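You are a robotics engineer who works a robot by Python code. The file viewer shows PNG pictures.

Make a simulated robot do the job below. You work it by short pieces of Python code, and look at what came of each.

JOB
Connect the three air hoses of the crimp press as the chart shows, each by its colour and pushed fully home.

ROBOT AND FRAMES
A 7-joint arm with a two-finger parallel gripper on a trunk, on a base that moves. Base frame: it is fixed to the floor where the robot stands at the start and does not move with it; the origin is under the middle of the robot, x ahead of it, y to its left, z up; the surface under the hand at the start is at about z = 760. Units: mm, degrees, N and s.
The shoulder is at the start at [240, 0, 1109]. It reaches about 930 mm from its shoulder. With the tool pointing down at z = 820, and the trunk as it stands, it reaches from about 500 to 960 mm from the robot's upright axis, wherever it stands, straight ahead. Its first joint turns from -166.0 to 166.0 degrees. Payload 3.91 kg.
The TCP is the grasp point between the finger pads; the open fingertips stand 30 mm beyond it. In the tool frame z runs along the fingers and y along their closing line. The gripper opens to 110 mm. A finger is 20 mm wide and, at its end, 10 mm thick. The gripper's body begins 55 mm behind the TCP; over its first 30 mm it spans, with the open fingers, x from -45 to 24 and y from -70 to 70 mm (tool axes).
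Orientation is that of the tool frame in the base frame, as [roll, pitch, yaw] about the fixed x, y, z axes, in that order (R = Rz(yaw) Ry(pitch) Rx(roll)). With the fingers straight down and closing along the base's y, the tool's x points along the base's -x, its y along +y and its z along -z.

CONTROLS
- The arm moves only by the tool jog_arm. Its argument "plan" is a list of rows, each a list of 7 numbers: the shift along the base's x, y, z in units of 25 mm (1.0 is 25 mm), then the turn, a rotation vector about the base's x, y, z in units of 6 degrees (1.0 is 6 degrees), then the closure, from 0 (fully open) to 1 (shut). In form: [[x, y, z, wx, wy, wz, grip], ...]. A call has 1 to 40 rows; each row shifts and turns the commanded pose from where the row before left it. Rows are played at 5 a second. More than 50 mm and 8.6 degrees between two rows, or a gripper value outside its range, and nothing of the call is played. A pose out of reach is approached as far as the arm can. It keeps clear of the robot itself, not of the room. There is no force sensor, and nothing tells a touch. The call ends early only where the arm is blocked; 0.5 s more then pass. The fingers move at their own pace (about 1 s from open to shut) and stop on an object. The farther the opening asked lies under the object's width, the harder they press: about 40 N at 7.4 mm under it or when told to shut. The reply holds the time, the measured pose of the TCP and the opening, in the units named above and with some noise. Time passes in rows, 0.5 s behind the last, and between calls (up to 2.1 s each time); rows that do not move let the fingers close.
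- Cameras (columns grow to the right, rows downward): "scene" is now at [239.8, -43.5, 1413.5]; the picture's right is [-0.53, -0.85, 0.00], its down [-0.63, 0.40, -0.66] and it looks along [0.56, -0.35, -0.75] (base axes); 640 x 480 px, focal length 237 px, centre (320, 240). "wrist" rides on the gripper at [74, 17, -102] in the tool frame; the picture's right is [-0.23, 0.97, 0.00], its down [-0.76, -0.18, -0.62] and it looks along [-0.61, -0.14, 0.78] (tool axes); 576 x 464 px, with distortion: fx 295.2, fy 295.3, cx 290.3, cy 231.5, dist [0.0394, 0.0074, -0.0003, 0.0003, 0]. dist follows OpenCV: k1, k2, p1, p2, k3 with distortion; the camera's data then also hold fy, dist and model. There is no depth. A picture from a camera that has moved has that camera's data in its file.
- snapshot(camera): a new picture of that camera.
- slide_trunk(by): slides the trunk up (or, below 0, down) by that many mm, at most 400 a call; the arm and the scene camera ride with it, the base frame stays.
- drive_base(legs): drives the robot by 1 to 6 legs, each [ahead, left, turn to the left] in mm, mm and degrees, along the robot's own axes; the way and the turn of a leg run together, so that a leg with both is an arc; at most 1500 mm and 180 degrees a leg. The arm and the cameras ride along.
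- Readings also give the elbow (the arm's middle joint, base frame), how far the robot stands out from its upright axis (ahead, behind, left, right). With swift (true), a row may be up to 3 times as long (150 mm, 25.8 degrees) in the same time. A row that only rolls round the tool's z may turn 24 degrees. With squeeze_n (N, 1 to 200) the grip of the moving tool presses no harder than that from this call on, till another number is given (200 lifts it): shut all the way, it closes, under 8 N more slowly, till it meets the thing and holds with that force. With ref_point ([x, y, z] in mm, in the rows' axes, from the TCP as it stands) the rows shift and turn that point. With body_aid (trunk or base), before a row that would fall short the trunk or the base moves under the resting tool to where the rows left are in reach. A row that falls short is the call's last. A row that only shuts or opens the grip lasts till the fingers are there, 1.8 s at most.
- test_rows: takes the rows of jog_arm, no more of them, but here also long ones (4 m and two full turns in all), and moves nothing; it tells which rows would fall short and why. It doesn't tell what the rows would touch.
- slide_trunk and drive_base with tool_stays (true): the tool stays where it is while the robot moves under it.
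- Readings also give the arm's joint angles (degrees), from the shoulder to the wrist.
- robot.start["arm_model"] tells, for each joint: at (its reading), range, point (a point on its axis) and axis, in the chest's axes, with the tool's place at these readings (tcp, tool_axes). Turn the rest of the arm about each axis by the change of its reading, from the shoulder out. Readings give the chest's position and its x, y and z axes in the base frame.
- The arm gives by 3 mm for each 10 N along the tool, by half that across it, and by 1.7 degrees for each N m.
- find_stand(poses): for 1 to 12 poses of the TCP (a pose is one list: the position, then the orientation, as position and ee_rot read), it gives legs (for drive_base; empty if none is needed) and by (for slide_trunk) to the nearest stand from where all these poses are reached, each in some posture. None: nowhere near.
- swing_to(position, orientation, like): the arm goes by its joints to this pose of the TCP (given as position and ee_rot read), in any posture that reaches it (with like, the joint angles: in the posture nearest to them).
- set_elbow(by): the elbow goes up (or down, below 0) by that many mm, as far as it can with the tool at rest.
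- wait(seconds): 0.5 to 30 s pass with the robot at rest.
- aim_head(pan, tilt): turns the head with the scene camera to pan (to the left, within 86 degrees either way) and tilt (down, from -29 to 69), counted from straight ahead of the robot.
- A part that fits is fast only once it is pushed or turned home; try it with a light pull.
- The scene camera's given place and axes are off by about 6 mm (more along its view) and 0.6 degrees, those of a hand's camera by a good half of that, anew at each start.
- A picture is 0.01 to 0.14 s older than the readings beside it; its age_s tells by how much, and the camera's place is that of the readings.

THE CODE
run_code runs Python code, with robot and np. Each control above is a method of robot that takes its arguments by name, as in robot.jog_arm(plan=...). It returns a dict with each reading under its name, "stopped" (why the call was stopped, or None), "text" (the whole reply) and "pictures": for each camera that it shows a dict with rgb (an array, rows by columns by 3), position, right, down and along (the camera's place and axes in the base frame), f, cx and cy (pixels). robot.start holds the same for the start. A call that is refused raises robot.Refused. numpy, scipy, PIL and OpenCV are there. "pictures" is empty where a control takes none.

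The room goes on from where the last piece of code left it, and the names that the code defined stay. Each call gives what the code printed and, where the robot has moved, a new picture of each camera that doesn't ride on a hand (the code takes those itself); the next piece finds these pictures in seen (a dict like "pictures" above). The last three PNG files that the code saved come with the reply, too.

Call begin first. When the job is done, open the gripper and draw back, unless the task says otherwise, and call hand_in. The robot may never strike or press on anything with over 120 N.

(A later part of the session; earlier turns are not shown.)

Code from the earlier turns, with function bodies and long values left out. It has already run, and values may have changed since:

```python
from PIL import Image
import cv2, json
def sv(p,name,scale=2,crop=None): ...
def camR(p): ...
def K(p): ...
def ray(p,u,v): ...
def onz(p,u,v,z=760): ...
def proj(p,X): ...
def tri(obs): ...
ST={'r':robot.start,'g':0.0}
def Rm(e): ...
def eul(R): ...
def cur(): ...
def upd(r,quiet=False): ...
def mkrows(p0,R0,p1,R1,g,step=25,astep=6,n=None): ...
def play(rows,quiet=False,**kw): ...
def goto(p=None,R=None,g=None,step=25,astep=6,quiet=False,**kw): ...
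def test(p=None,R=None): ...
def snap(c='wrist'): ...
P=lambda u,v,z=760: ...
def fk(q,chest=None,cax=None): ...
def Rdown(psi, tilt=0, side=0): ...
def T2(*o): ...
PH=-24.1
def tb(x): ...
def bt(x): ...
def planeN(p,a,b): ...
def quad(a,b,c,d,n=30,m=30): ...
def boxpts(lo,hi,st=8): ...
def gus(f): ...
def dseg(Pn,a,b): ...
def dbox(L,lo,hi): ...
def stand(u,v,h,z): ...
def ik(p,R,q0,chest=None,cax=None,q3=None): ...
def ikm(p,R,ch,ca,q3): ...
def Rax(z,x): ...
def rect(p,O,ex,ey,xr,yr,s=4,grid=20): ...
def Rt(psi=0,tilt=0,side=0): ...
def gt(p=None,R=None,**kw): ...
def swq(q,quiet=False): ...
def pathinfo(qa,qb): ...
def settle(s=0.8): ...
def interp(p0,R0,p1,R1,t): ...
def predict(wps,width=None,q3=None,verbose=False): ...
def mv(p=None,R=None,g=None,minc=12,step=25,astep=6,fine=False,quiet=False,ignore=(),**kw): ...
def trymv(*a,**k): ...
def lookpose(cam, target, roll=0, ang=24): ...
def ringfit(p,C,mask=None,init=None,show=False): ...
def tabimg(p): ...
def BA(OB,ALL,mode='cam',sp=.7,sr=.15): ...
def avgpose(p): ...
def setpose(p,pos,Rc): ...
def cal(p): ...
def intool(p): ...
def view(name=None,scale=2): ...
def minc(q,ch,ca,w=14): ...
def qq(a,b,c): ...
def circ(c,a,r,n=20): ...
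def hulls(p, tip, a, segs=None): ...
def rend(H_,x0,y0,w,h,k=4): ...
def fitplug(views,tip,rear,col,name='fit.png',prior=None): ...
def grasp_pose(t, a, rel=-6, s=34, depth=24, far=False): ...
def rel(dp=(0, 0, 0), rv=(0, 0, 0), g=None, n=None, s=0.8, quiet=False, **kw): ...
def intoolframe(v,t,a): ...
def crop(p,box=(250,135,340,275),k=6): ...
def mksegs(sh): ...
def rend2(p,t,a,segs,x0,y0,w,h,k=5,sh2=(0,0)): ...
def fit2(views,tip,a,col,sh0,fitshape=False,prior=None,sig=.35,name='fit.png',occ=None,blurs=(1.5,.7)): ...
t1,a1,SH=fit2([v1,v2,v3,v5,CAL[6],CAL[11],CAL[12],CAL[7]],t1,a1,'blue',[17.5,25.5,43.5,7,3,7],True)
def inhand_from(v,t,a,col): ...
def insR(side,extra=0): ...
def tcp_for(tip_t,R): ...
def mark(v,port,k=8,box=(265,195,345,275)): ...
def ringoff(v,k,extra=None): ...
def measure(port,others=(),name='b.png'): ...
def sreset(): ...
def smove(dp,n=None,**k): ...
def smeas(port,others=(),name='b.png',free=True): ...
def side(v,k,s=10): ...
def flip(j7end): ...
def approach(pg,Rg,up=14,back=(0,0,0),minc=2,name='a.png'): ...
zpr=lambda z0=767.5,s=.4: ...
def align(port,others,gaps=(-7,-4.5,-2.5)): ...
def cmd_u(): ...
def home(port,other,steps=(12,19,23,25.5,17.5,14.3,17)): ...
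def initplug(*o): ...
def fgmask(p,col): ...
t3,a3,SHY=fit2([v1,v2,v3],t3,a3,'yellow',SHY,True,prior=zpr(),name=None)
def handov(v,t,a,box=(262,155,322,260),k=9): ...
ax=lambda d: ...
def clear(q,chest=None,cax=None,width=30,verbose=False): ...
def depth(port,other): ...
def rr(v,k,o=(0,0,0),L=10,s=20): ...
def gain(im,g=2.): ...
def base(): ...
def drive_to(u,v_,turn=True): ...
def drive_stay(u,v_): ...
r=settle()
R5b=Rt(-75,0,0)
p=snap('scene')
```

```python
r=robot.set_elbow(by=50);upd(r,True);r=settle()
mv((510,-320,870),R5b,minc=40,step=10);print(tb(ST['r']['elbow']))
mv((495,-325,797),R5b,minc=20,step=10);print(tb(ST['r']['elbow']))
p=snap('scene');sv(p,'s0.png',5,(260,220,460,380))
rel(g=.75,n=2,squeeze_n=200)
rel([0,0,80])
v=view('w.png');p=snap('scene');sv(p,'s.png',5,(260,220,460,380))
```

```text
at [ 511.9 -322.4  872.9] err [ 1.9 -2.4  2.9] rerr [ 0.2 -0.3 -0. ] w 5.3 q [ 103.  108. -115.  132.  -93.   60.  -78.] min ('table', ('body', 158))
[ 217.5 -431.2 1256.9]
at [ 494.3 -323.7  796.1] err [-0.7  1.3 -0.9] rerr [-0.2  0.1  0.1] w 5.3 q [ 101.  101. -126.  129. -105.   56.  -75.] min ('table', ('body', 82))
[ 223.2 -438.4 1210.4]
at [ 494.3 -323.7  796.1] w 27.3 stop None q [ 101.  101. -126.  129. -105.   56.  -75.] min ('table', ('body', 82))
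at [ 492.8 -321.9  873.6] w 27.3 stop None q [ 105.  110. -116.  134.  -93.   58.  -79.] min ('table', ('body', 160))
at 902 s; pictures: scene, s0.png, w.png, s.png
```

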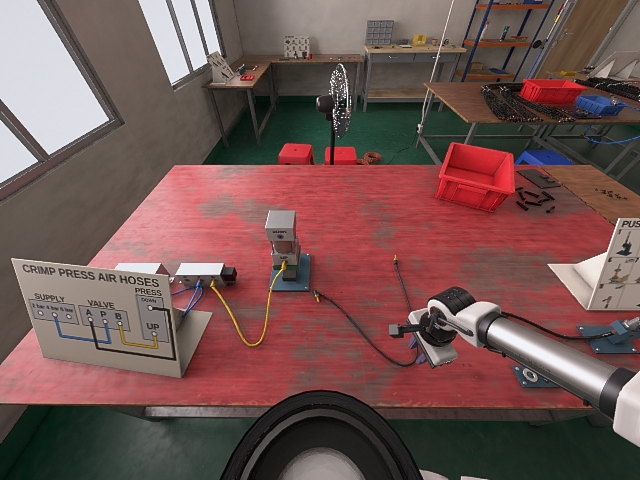

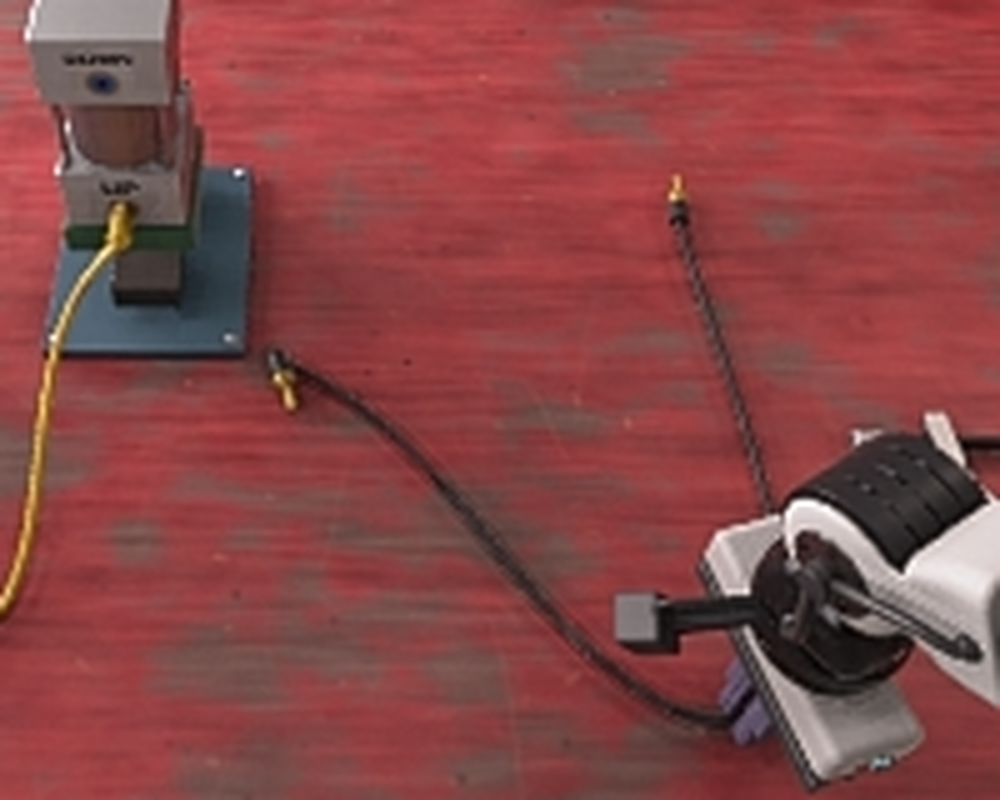

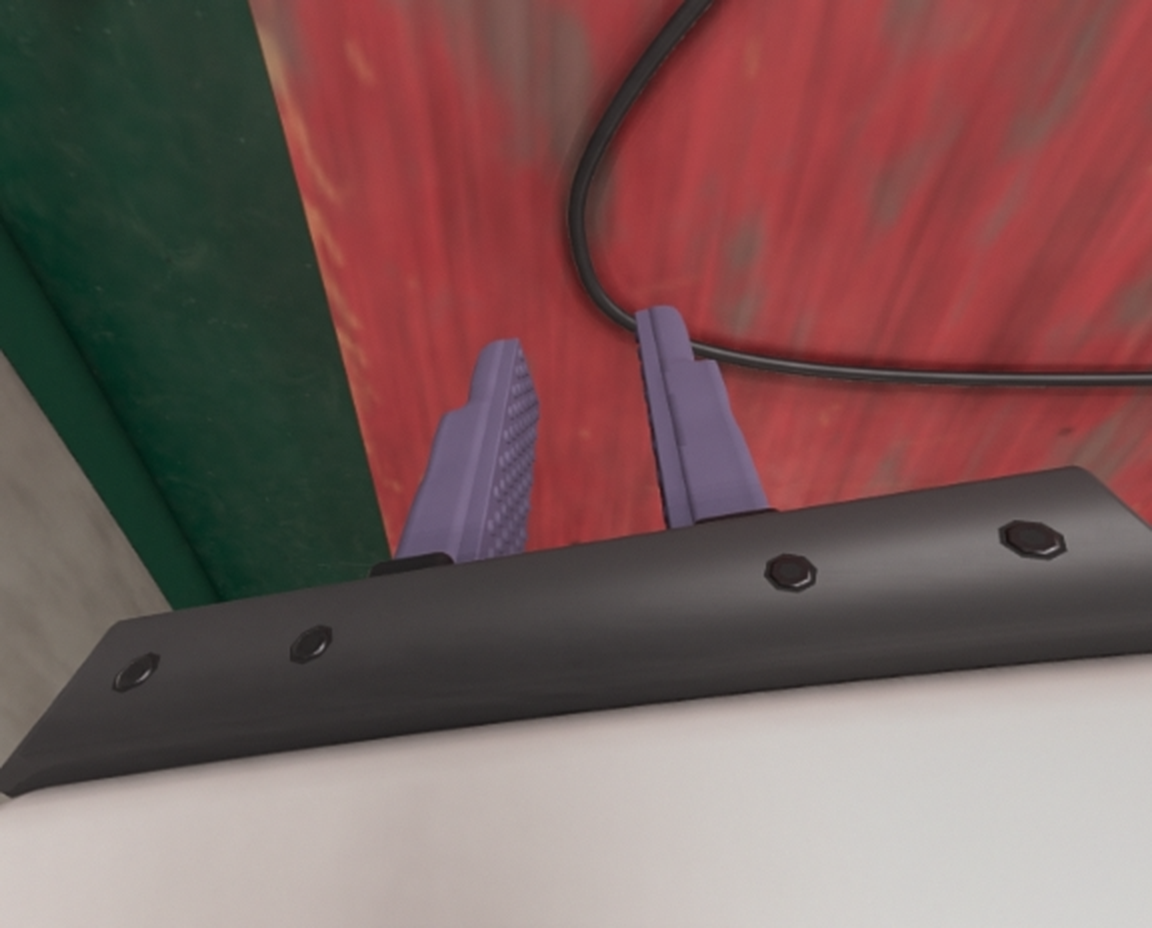

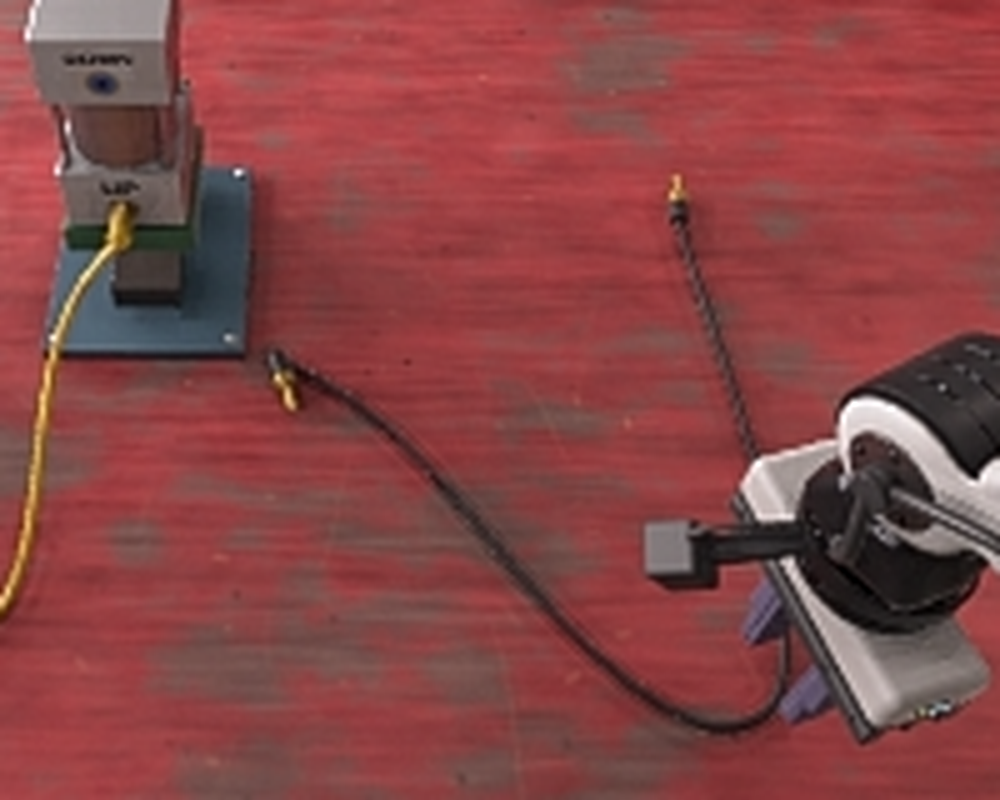

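```python
print(SH,SHY)
k1=tb(onz(p,260+678/5,220+200/5,767));k2=tb(onz(p,260+282/5,220+378/5,767));print(k1,k2)
for cam in (k1+[-90,0,190],k1+[-70,90,170],k1+[-70,-90,170]):
    pp,R=lookpose(cam,k1);print(pp,eul(R),predict([(bt([700,-320,920]),Rt(-30,0,0)),(bt(pp),R)]))
```

```text
[17.9 26.3 44.8  7.1  3.6  7.3] [17.  25.1 44.8  8.2  3.5  7.4]
[ 871.  -368.2  767. ] [709.4 -65.  767. ]
[ 857.4 -385.2  856.8] [180.    1.3 155.9] ({'chart': ('upper', 459), 'press': ('body', 244), 'valve': ('body', 494), 'supply': ('cam', 731), 'table': ('body', 139)}, np.float64(22.534277948552603), array([  57.1,   86.5, -101.2,   61.4,  -89.9,   76.1, -172. ]))
[ 843.1 -360.   849.2] [180.    9.8 103.8] ({'chart': ('upper', 459), 'press': ('cam', 227), 'valve': ('cam', 474), 'supply': ('cam', 726), 'table': ('body', 119)}, np.float64(5.564752306602646e-12), array([  56.7,   95.3, -115.7,   71.2,  -85.7,   63.6, -112.6]))
[ 869.9 -397.3  849.2] [-180.     9.8 -152. ] ({'chart': ('upper', 459), 'press': ('body', 244), 'valve': ('body', 483), 'supply': ('cam', 731), 'table': ('body', 54)}, np.float64(158.33044427709194), array([  51.8,  113.3, -147. ,   92.7, -100.1,   17.4, -172. ]))
at 902 s; pictures: none, as the robot has not moved
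```

```python
mv([600,-330,1000],Rt(-75,0,0),minc=40)
mv([700,-340,1130],Rt(-75,0,0),minc=40)
flip(20)
```

```text
at [ 601.  -330.9 1001.8] err [ 1.  -0.9  1.8] rerr [ 0.1 -0.1  0.1] w 27.3 q [ 96. 109. -95. 119. -75.  77. -84.] min ('press', ('cam', 255))
at [ 701.7 -338.5 1128.7] err [ 1.7  1.5 -1.3] rerr [ 0.1 -0.1  0.1] w 27.3 q [ 81. 110. -83.  94. -69.  95. -89.] min ('press', ('cam', 287))
refused it found no way there; nothing moved
Traceback (most recent call last):
  File "code142", line 3, in <module>
    flip(20)
    ~~~~^^^^
  File "code61", line 15, in flip
    if r is None or r['stopped']: raise RuntimeError('flip failed')
                                  ^^^^^^^^^^^^^^^^^^^^^^^^^^^^^^^^^
RuntimeError: flip failed
at 910 s; pictures: scene
```

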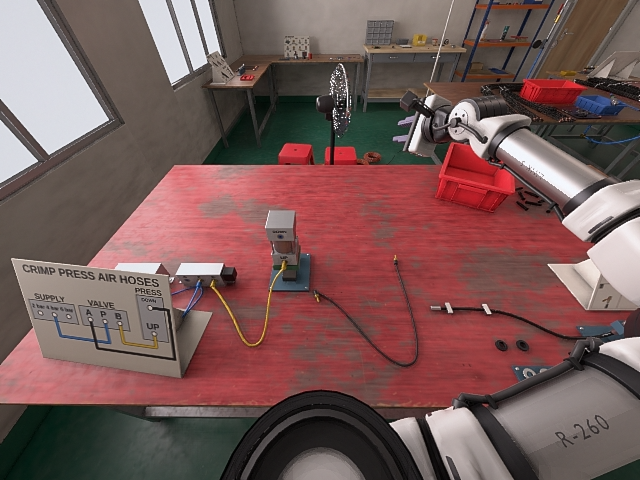

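```python
r=settle();q=np.array(r['joint angles']);print(q,tb(cur()[0]))
```

```text
[ 80.8 108.8 -82.1  94.5 -71.   31.2 -66.2] [ 878.7 -286.3 1246.1]
at 911 s; pictures: scene
```

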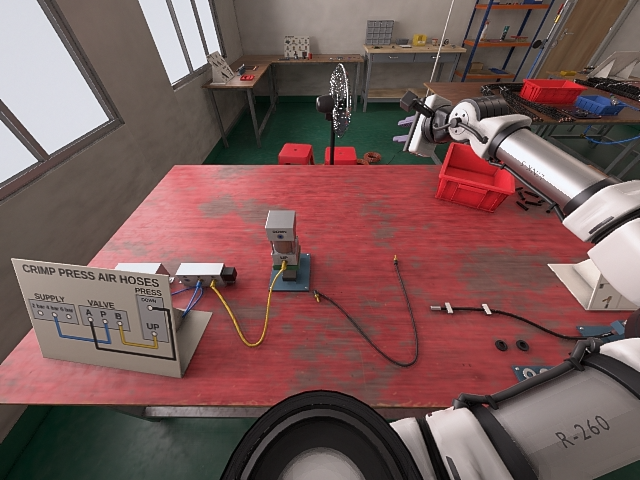

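```python
def qw(a,b,c):
    x=np.array(ST['r']['joint angles'],float);x[4:]=[a,b,c];return x
for t in [(-71,-15,-66),(-71,-25,-66),(-60,-20,-60),(-90,-20,-40)]:
    x=qw(*t);print(t,tb(fk(x)[0]),min(v_[1] for v_ in clear(x).values()))
    r=swq(x)
    if r: break
```

```text
(-71, -15, -66) [ 885.6 -284.1 1405.8] 374
t 912.9 pos [693.5, -622.1, 1406.0] rot [67.5, -21.9, 91.6] w 27.3 stop None
   q [80.5, 107.9, -81.1, 94.3, -70.6, -13.7, -67.3] elbow [151.7, -520.6, 1278.3]
at 913 s; pictures: scene
```

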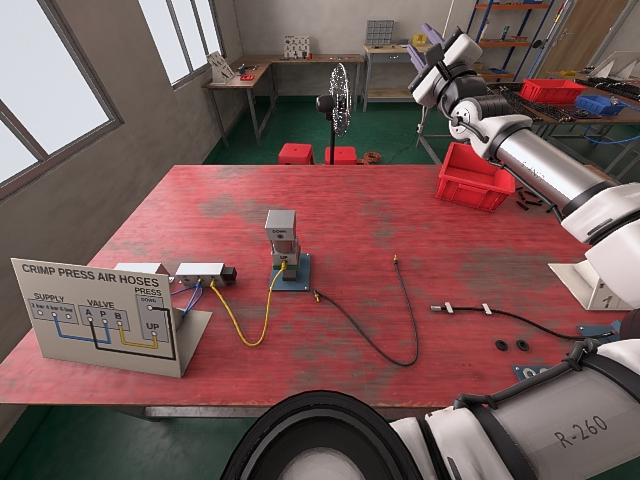

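```python
for t in [(0,-20,-40),(60,-22,-20),(110,-30,0),(110,-90,20)]:
    x=qw(*t);print(t,tb(fk(x)[0]),min(v_[1] for v_ in clear(x).values()))
    r=swq(x)
    if not r or r['stopped']: break
r=settle();a,R=cur();print(tb(a),eul(R),'psi',eul(R)[2]-180-PH)
```

```text
(0, -20, -40) [ 902.3 -347.2 1379.2] 395
t 915.2 pos [681.5, -684.0, 1378.6] rot [-68.1, -53.0, -134.3] w 27.3 stop None
   q [80.4, 108.0, -81.2, 94.5, 0.0, -20.4, -39.7] elbow [153.5, -520.2, 1277.7]
(60, -22, -20) [ 907.8 -334.  1306. ] 355
t 917.0 pos [692.7, -674.4, 1305.6] rot [-98.0, 21.2, -116.1] w 27.3 stop None
   q [80.5, 110.8, -84.1, 94.4, 57.3, -19.4, -14.3] elbow [157.0, -514.3, 1293.0]
(110, -30, 0) [ 881.4 -286.3 1242.3] 305
t 918.8 pos [688.0, -620.6, 1242.6] rot [-177.1, 63.8, 174.7] w 27.3 stop None
   q [80.1, 107.3, -80.9, 94.6, 104.6, -33.4, 2.5] elbow [155.0, -523.7, 1275.9]
(110, -90, 20) [ 726.1 -321.1 1128.4] 290
t 920.7 pos [531.2, -589.5, 1127.5] rot [175.7, 6.2, 153.5] w 27.3 stop None
   q [79.7, 104.5, -78.6, 94.8, 107.6, -92.4, 21.0] elbow [158.2, -527.0, 1260.5]
[ 725.7 -321.1 1127.5] [175.7   6.2 153.5] psi -2.3999999999999986
at 922 s; pictures: scene
```

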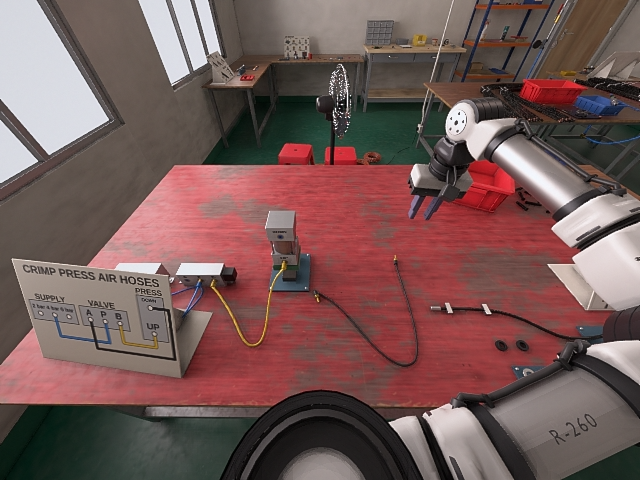

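```python
print(tb(onz(p,548,265)),tb(onz(p,590,310)))
drive_to(45,-190);r=settle()
mv([800,-380,1000],Rt(0,0,0),g=.68,minc=40)
r=robot.set_elbow(by=60);upd(r,True);settle();print(tb(ST['r']['elbow']))
V=[]
for i,cam in enumerate((k1+[-90,0,185],k1+[-60,100,165],k1+[-60,-100,165])):
    pp,R=lookpose(cam,k1);mv(pp,R,minc=25);V.append(view('w%d.png'%i));print(tb(ST['r']['elbow']))
```

```text
[ 859.1 -950.6  760. ] [ 670.7 -962.7  760. ]
(array([  44.8, -190. ]), -23.1) None
at [ 797.3 -379.9 1000.7] err [-2.7  0.1  0.7] rerr [-0.2 -0.2 -0. ] w 35.2 q [ 68.  98. -92.  92.  97. -88.  25.] min ('table', ('body', 289))
[ 458.5 -484.2 1267. ]
at [ 860.5 -386.   856.4] err [ 2.1 -0.8  3.8] rerr [ 0.1 -0.1  0. ] w 35.2 q [  56.   93. -111.   75.   98.  -69.   18.] min ('table', ('body', 139))
[ 515.7 -458.7 1171.7]
at [ 845.2 -354.8  845.5] err [ 1.1  1.4 -0.9] rerr [-0.  -0.   0.1] w 35.2 q [  54.   97. -116.   87.   86.  -65.   94.] min ('table', ('body', 113))
[ 523.2 -456.5 1198.9]
at [ 872.  -397.3  842. ] err [-1.2  0.4 -4.4] rerr [-0.   0.  -0.1] w 35.2 q [  58.   87. -106.   70.  102.  -67.  -50.] min ('table', ('body', 109))
[ 505.8 -468.3 1142.3]
at 940 s; pictures: scene, w0.png, w1.png, w2.png
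```

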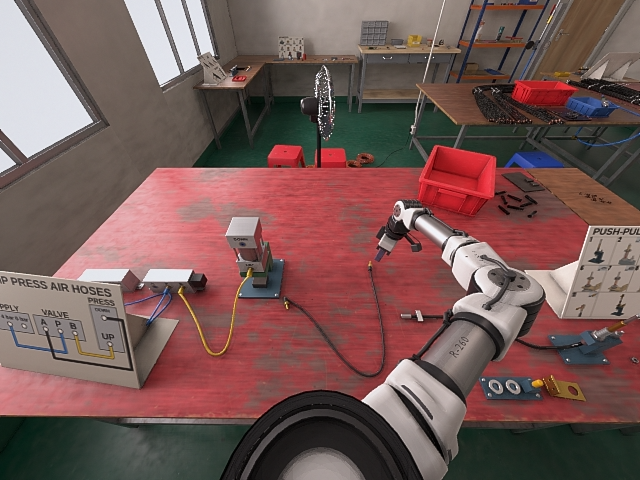

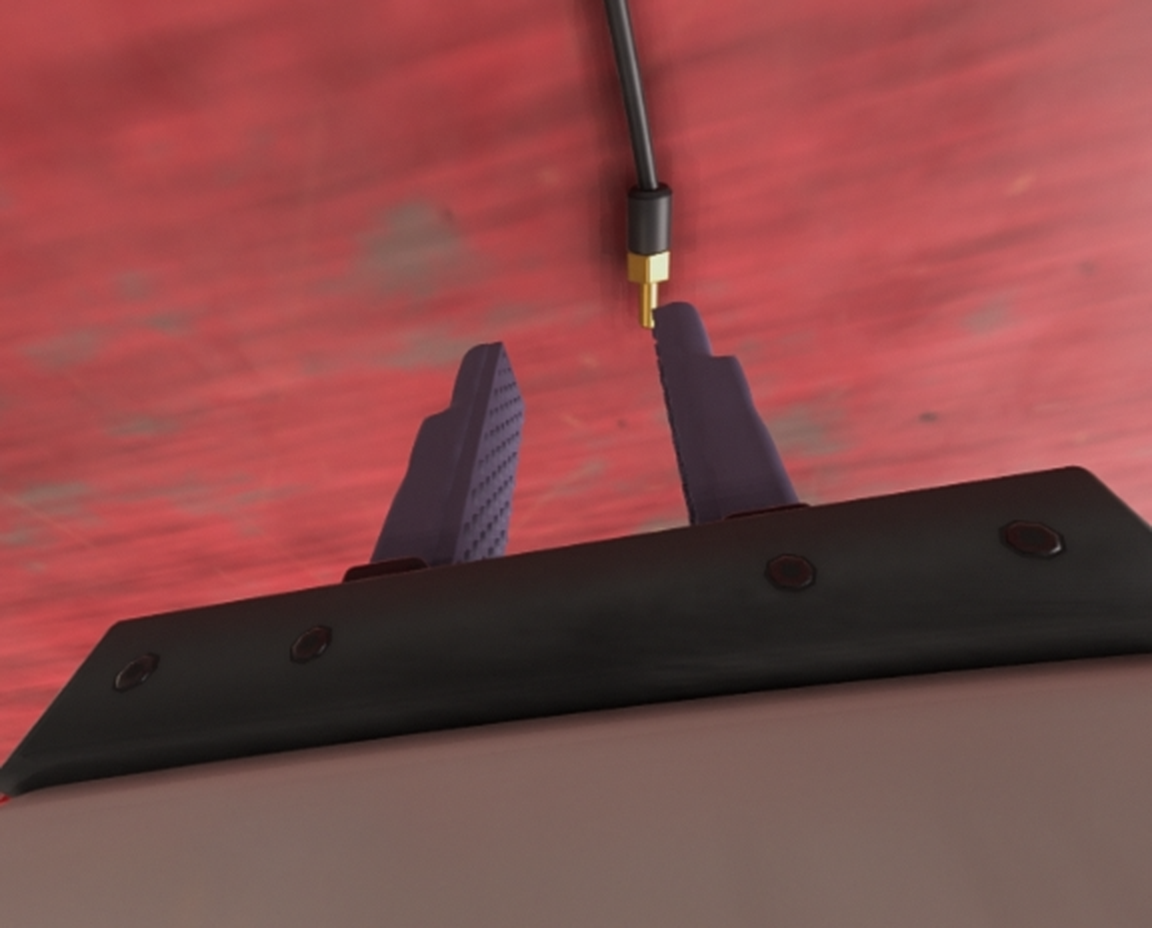

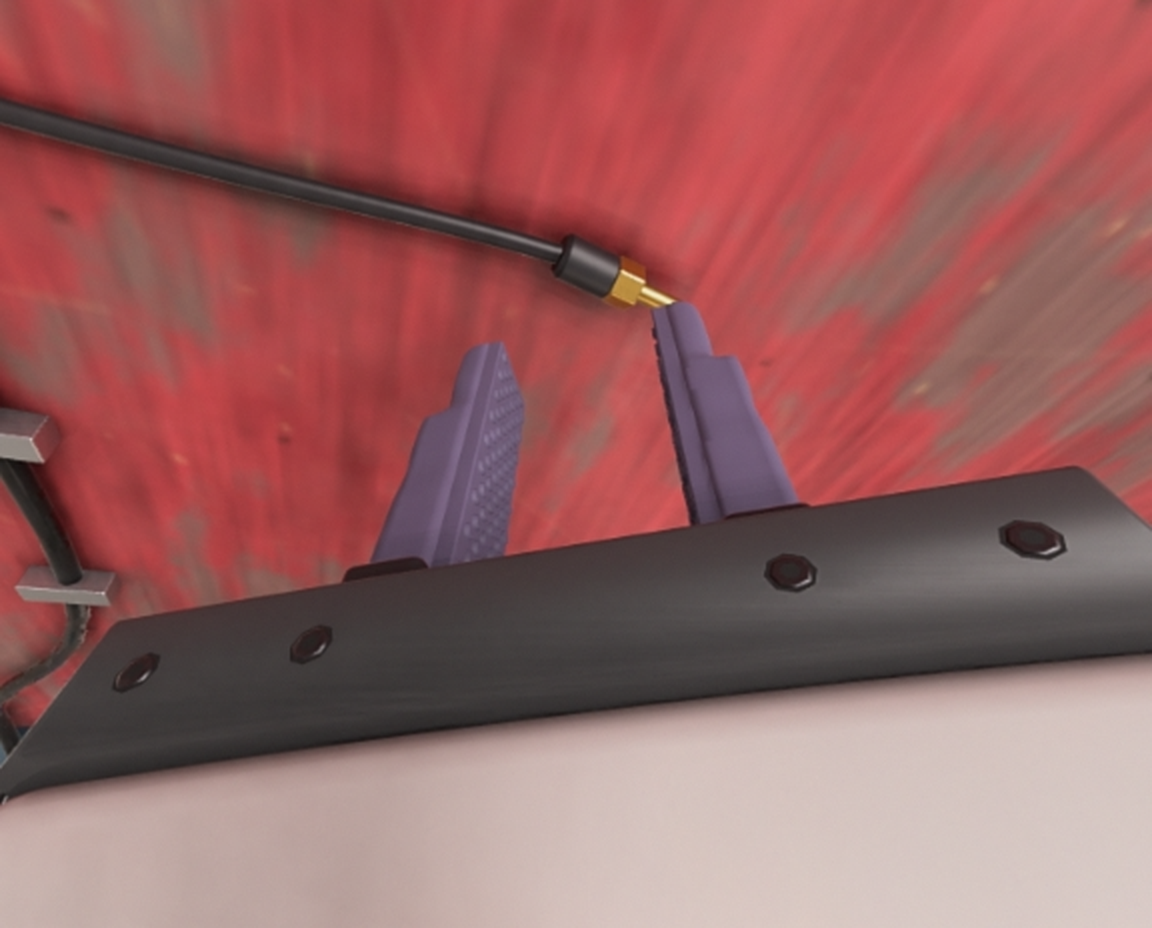

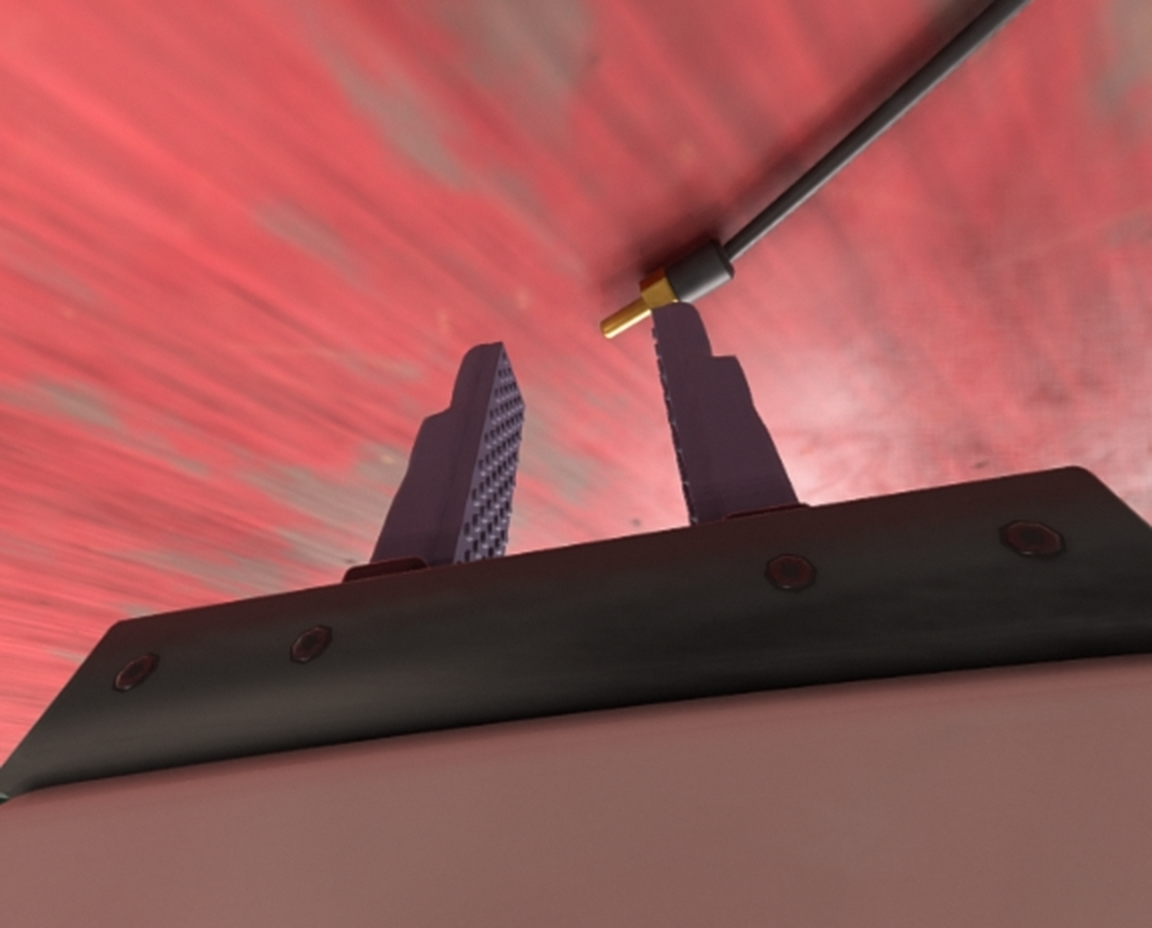

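```python
V=[]
for i,cam in enumerate((k1+[-40,-110,165],k1+[-70,0,185],k1+[-40,110,165])):
    pp,R=lookpose(cam,k1,ang=16);mv(pp,R,minc=25);V.append(view('w%d.png'%i))
```

```text
at [ 881.4 -387.7  862.3] err [-1. -1.  2.] rerr [ 0.2 -0.1 -0.2] w 35.2 q [  58.   84. -100.   65.  107.  -70.  -67.] min ('table', ('body', 110))
at [ 885.6 -385.9  851.7] err [ 2.4 -0.7 -4.7] rerr [0.1 0.  0.3] w 35.2 q [  53.   94. -113.   71.  101.  -65.   16.] min ('table', ('body', 132))
at [ 849.1 -358.2  865.3] err [-1.4  3.2  5. ] rerr [0.2 0.3 0.1] w 35.2 q [  50.  104. -122.   89.   86.  -65.  111.] min ('table', ('body', 116))
at 950 s; pictures: scene, w0.png, w1.png, w2.png
```

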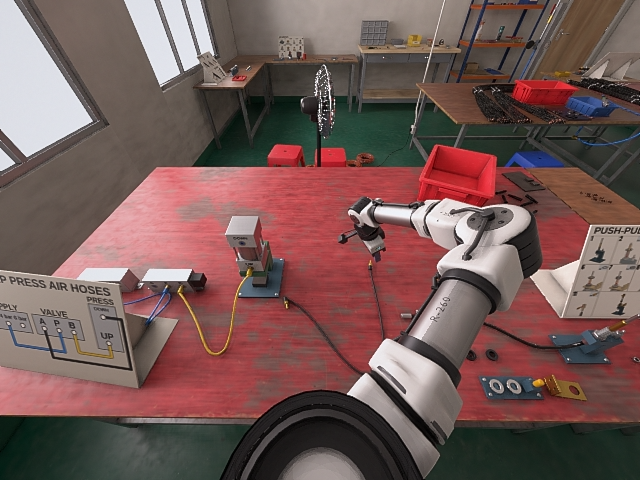

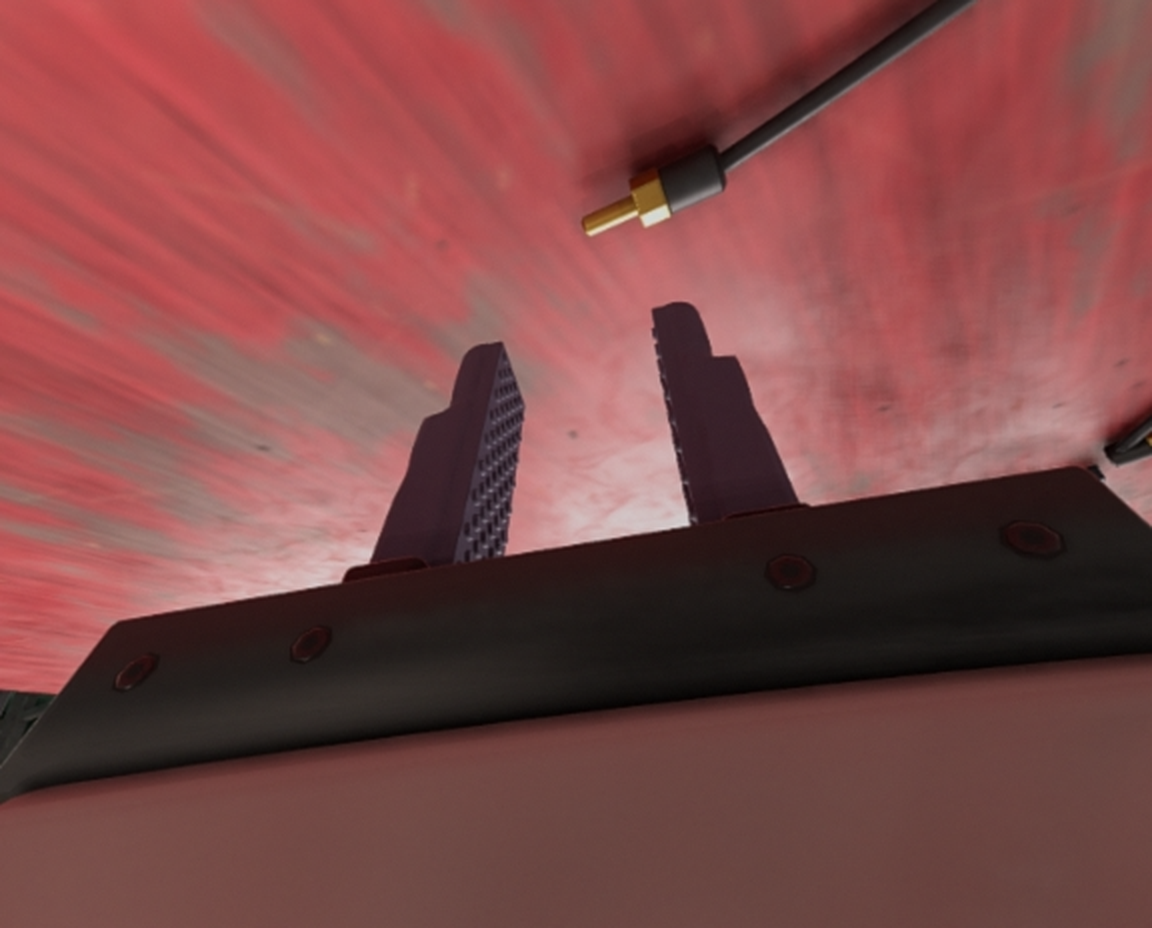

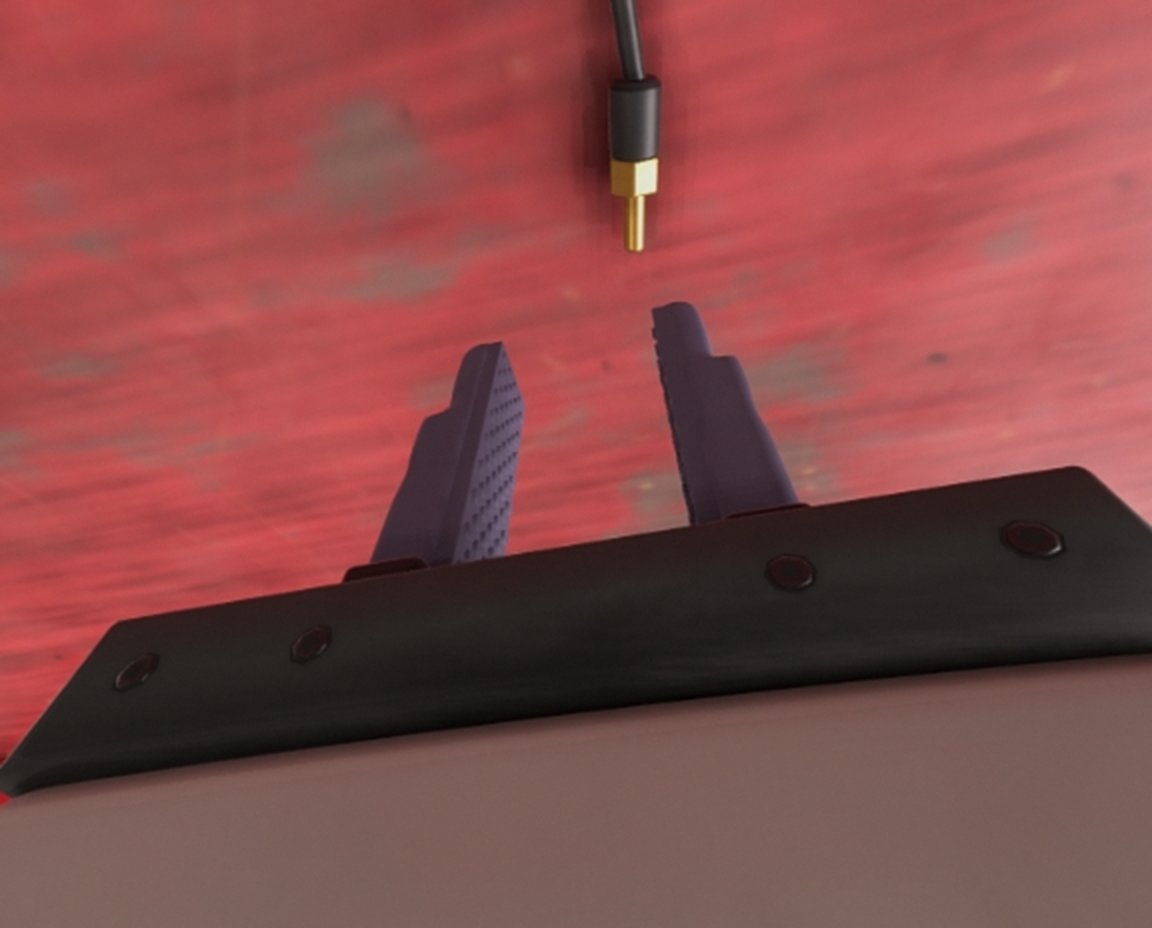

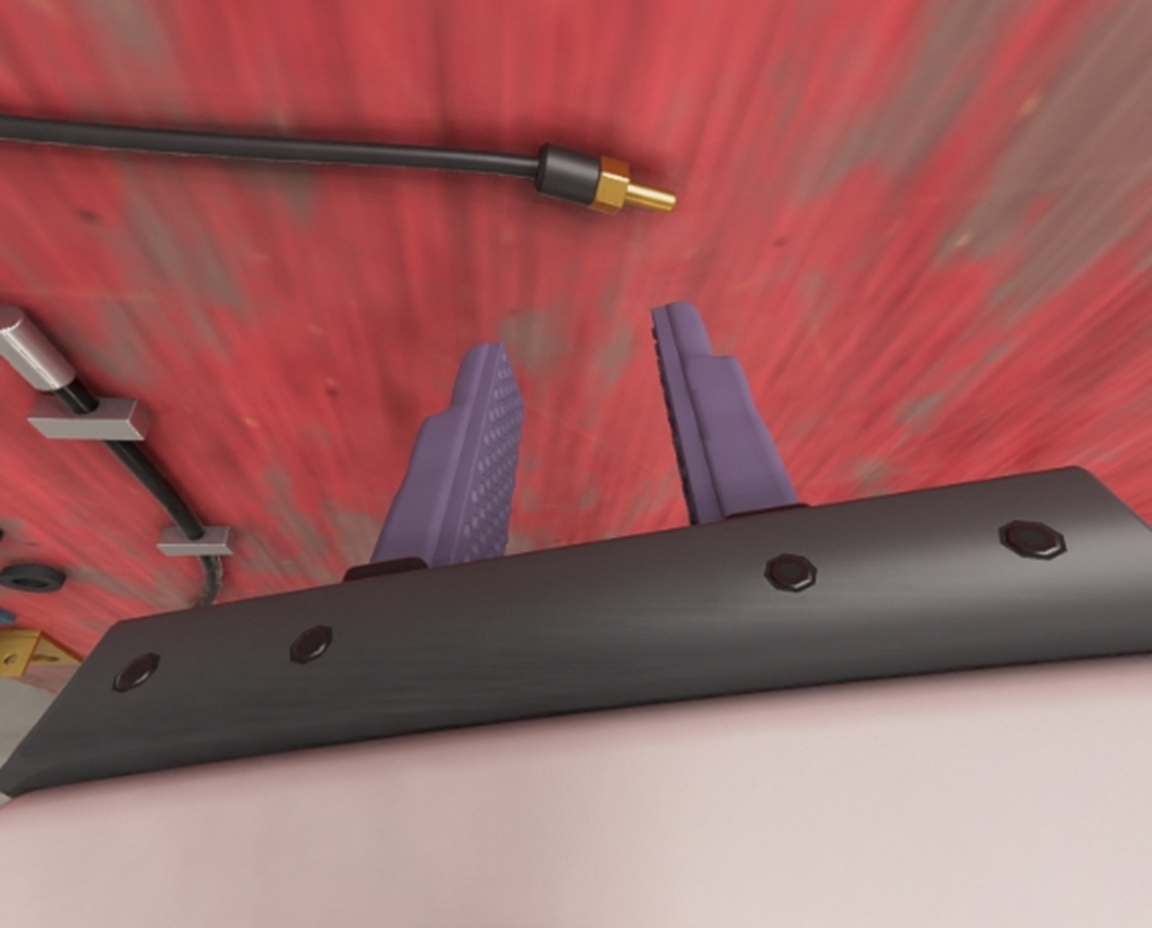

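```python
_fg1=fgmask
def fgmask(p,col):
    if col!='black': return _fg1(p,col)
    br,_=_fg1(p,'blue');im=cv2.GaussianBlur(p['rgb'].astype(np.float32),(0,0),.5);R_,G,B=im[...,0],im[...,1],im[...,2];s=R_+G+B+15
    sg=lambda x:1/(1+np.exp(-np.clip(x,-30,30)))
    return br,sg((.115-(R_-G)/s)/.015)*(1-br)
t,a=initplug((V[0],588,228,716,166),(V[1],634,249,636,82),(V[2],675,203,545,168))
print(tb(t),tb(a))
t,a,_=fit2(V,t,a,'black',SH,False,prior=zpr(),blurs=(2.5,1.5,.7))
ims=[]
for p_ in V:
    c=proj(p_,t+a*22)[0].astype(int);m=np.stack(fgmask(p_,'black')+(np.zeros((464,576)),),-1)
    y0=max(c[1]-50,0);ims.append(cv2.resize((m[y0:y0+100,c[0]-50:c[0]+50]*255).astype(np.uint8),(400,400)))
Image.fromarray(np.hstack(ims)).save('a.png')
```

```text
[ 886.  -367.4  768.7] [-1.   0.2 -0.1]
tip [ 885.6 -367.6  768.2] grip pt [ 851.6 -361.6  767.3] heading -10.0 pitch 1.5 shape [17.94, 26.34, 44.81, 7.07, 3.63, 7.25] shifts [ 0.4 -0.1 -0.7  0.4 -0.8 -0.4]
at 950 s; pictures: fit.png, a.png
```

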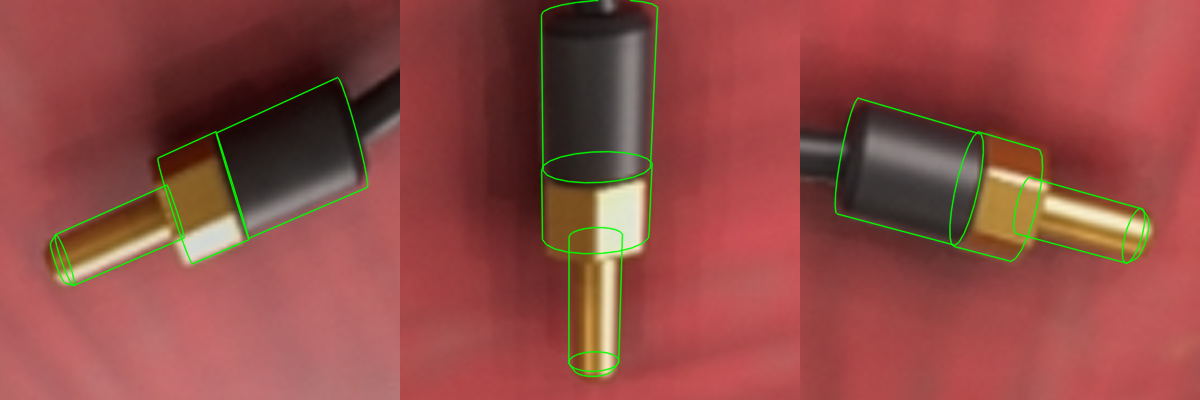

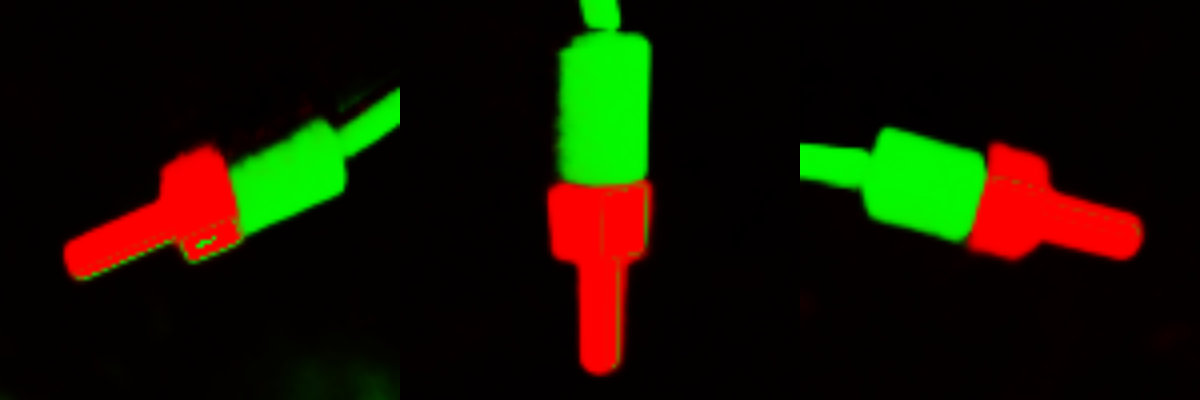

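```python
pg,Rg=grasp_pose(t,a,-4,35,24)
print(tb(pg),min((pg+Rg@np.array([x,0,30]))[2] for x in(-10,10)))
mv(tb(pg)+[0,0,60],Rg,g=.71,minc=25)
v=approach(pg,Rg,up=18)
```

```text
[ 852.2 -361.7  791.3] 760.8730057975936
at [ 852.8 -362.4  848.5] err [ 0.6 -0.7 -2.8] rerr [ 0.3 -0.1 -0.5] w 32.1 q [  53.   95. -113.   75.  103.  -71.   30.] min ('table', ('body', 135))
at [ 850.9 -362.1  809.9] err [-1.3 -0.4  0.6] rerr [-0.1 -0.   0.4] w 32.1 q [  51.   92. -116.   73.  102.  -68.   29.] min ('table', ('body', 95))
at [ 852.5 -363.1  791.5] w 32.1 stop None q [  51.   90. -117.   71.  101.  -67.   29.] min ('table', ('body', 77))
tcp err [ 0.2 -1.7 -0. ]
at 958 s; pictures: scene, a.png
```

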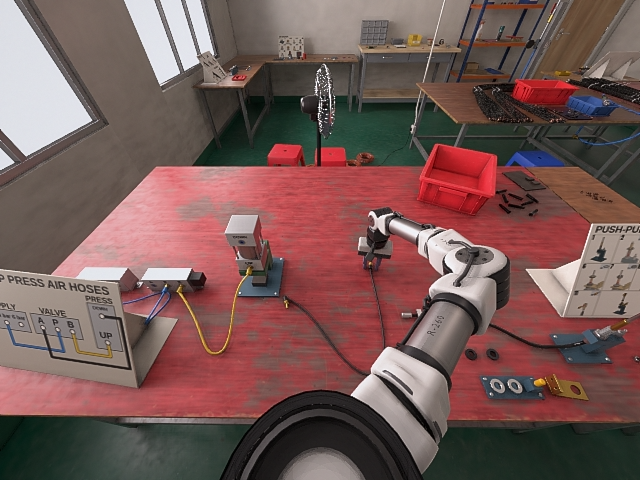

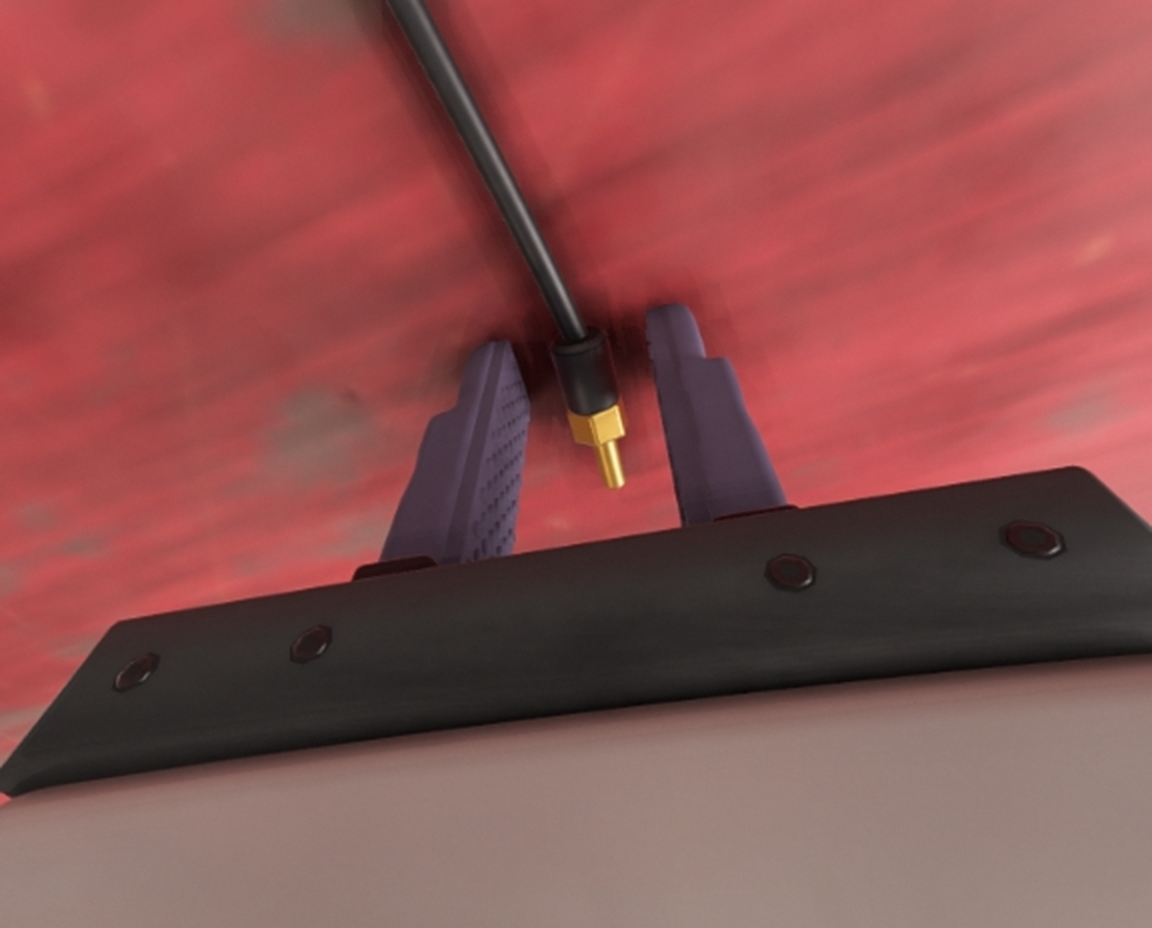

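```python
rel([.2,1.5,0],n=2,s=1.2)
v0=view();print(intoolframe(v0,t,a))
rel(g=1,n=2,squeeze_n=14,s=1.5)
rel(g=1,n=2,squeeze_n=200,s=1.)
v1=view();ht,ha=intoolframe(v1,t,a);print(ht,ha,np.degrees(np.arctan2(ha[2],ha[0])))
HT=np.array([ht[0],0,ht[2]]);HA=ax(np.degrees(np.arctan2(ha[2],ha[0])))
rel([0,0,25],n=5)
v2=view('w.png')
Image.fromarray(np.hstack([gain(handov(x,HT,HA),1.7) for x in (v0,v1,v2)])).save('a.png')
```

```text
at [ 854.4 -361.7  790.8] w 32.1 stop None q [  50.   90. -117.   71.  101.  -67.   29.] min ('table', ('body', 76))
(array([-32.9,  -1.2,  21. ]), array([ 1. , -0. ,  0.1]))
at [ 854.4 -361.7  790.8] w 13.9 stop None q [  50.   90. -117.   71.  101.  -67.   29.] min ('table', ('body', 76))
at [ 854.4 -361.7  790.8] w 13.8 stop None q [  50.   90. -117.   71.  101.  -67.   29.] min ('table', ('body', 76))
[-32.8  -1.1  21. ] [ 1.  -0.   0.1] 3.8499041311756534
at [ 853.3 -362.   815.7] w 13.8 stop None q [  51.   92. -115.   73.  101.  -69.   29.] min ('table', ('body', 101))
at 968 s; pictures: scene, w.png, a.png
```

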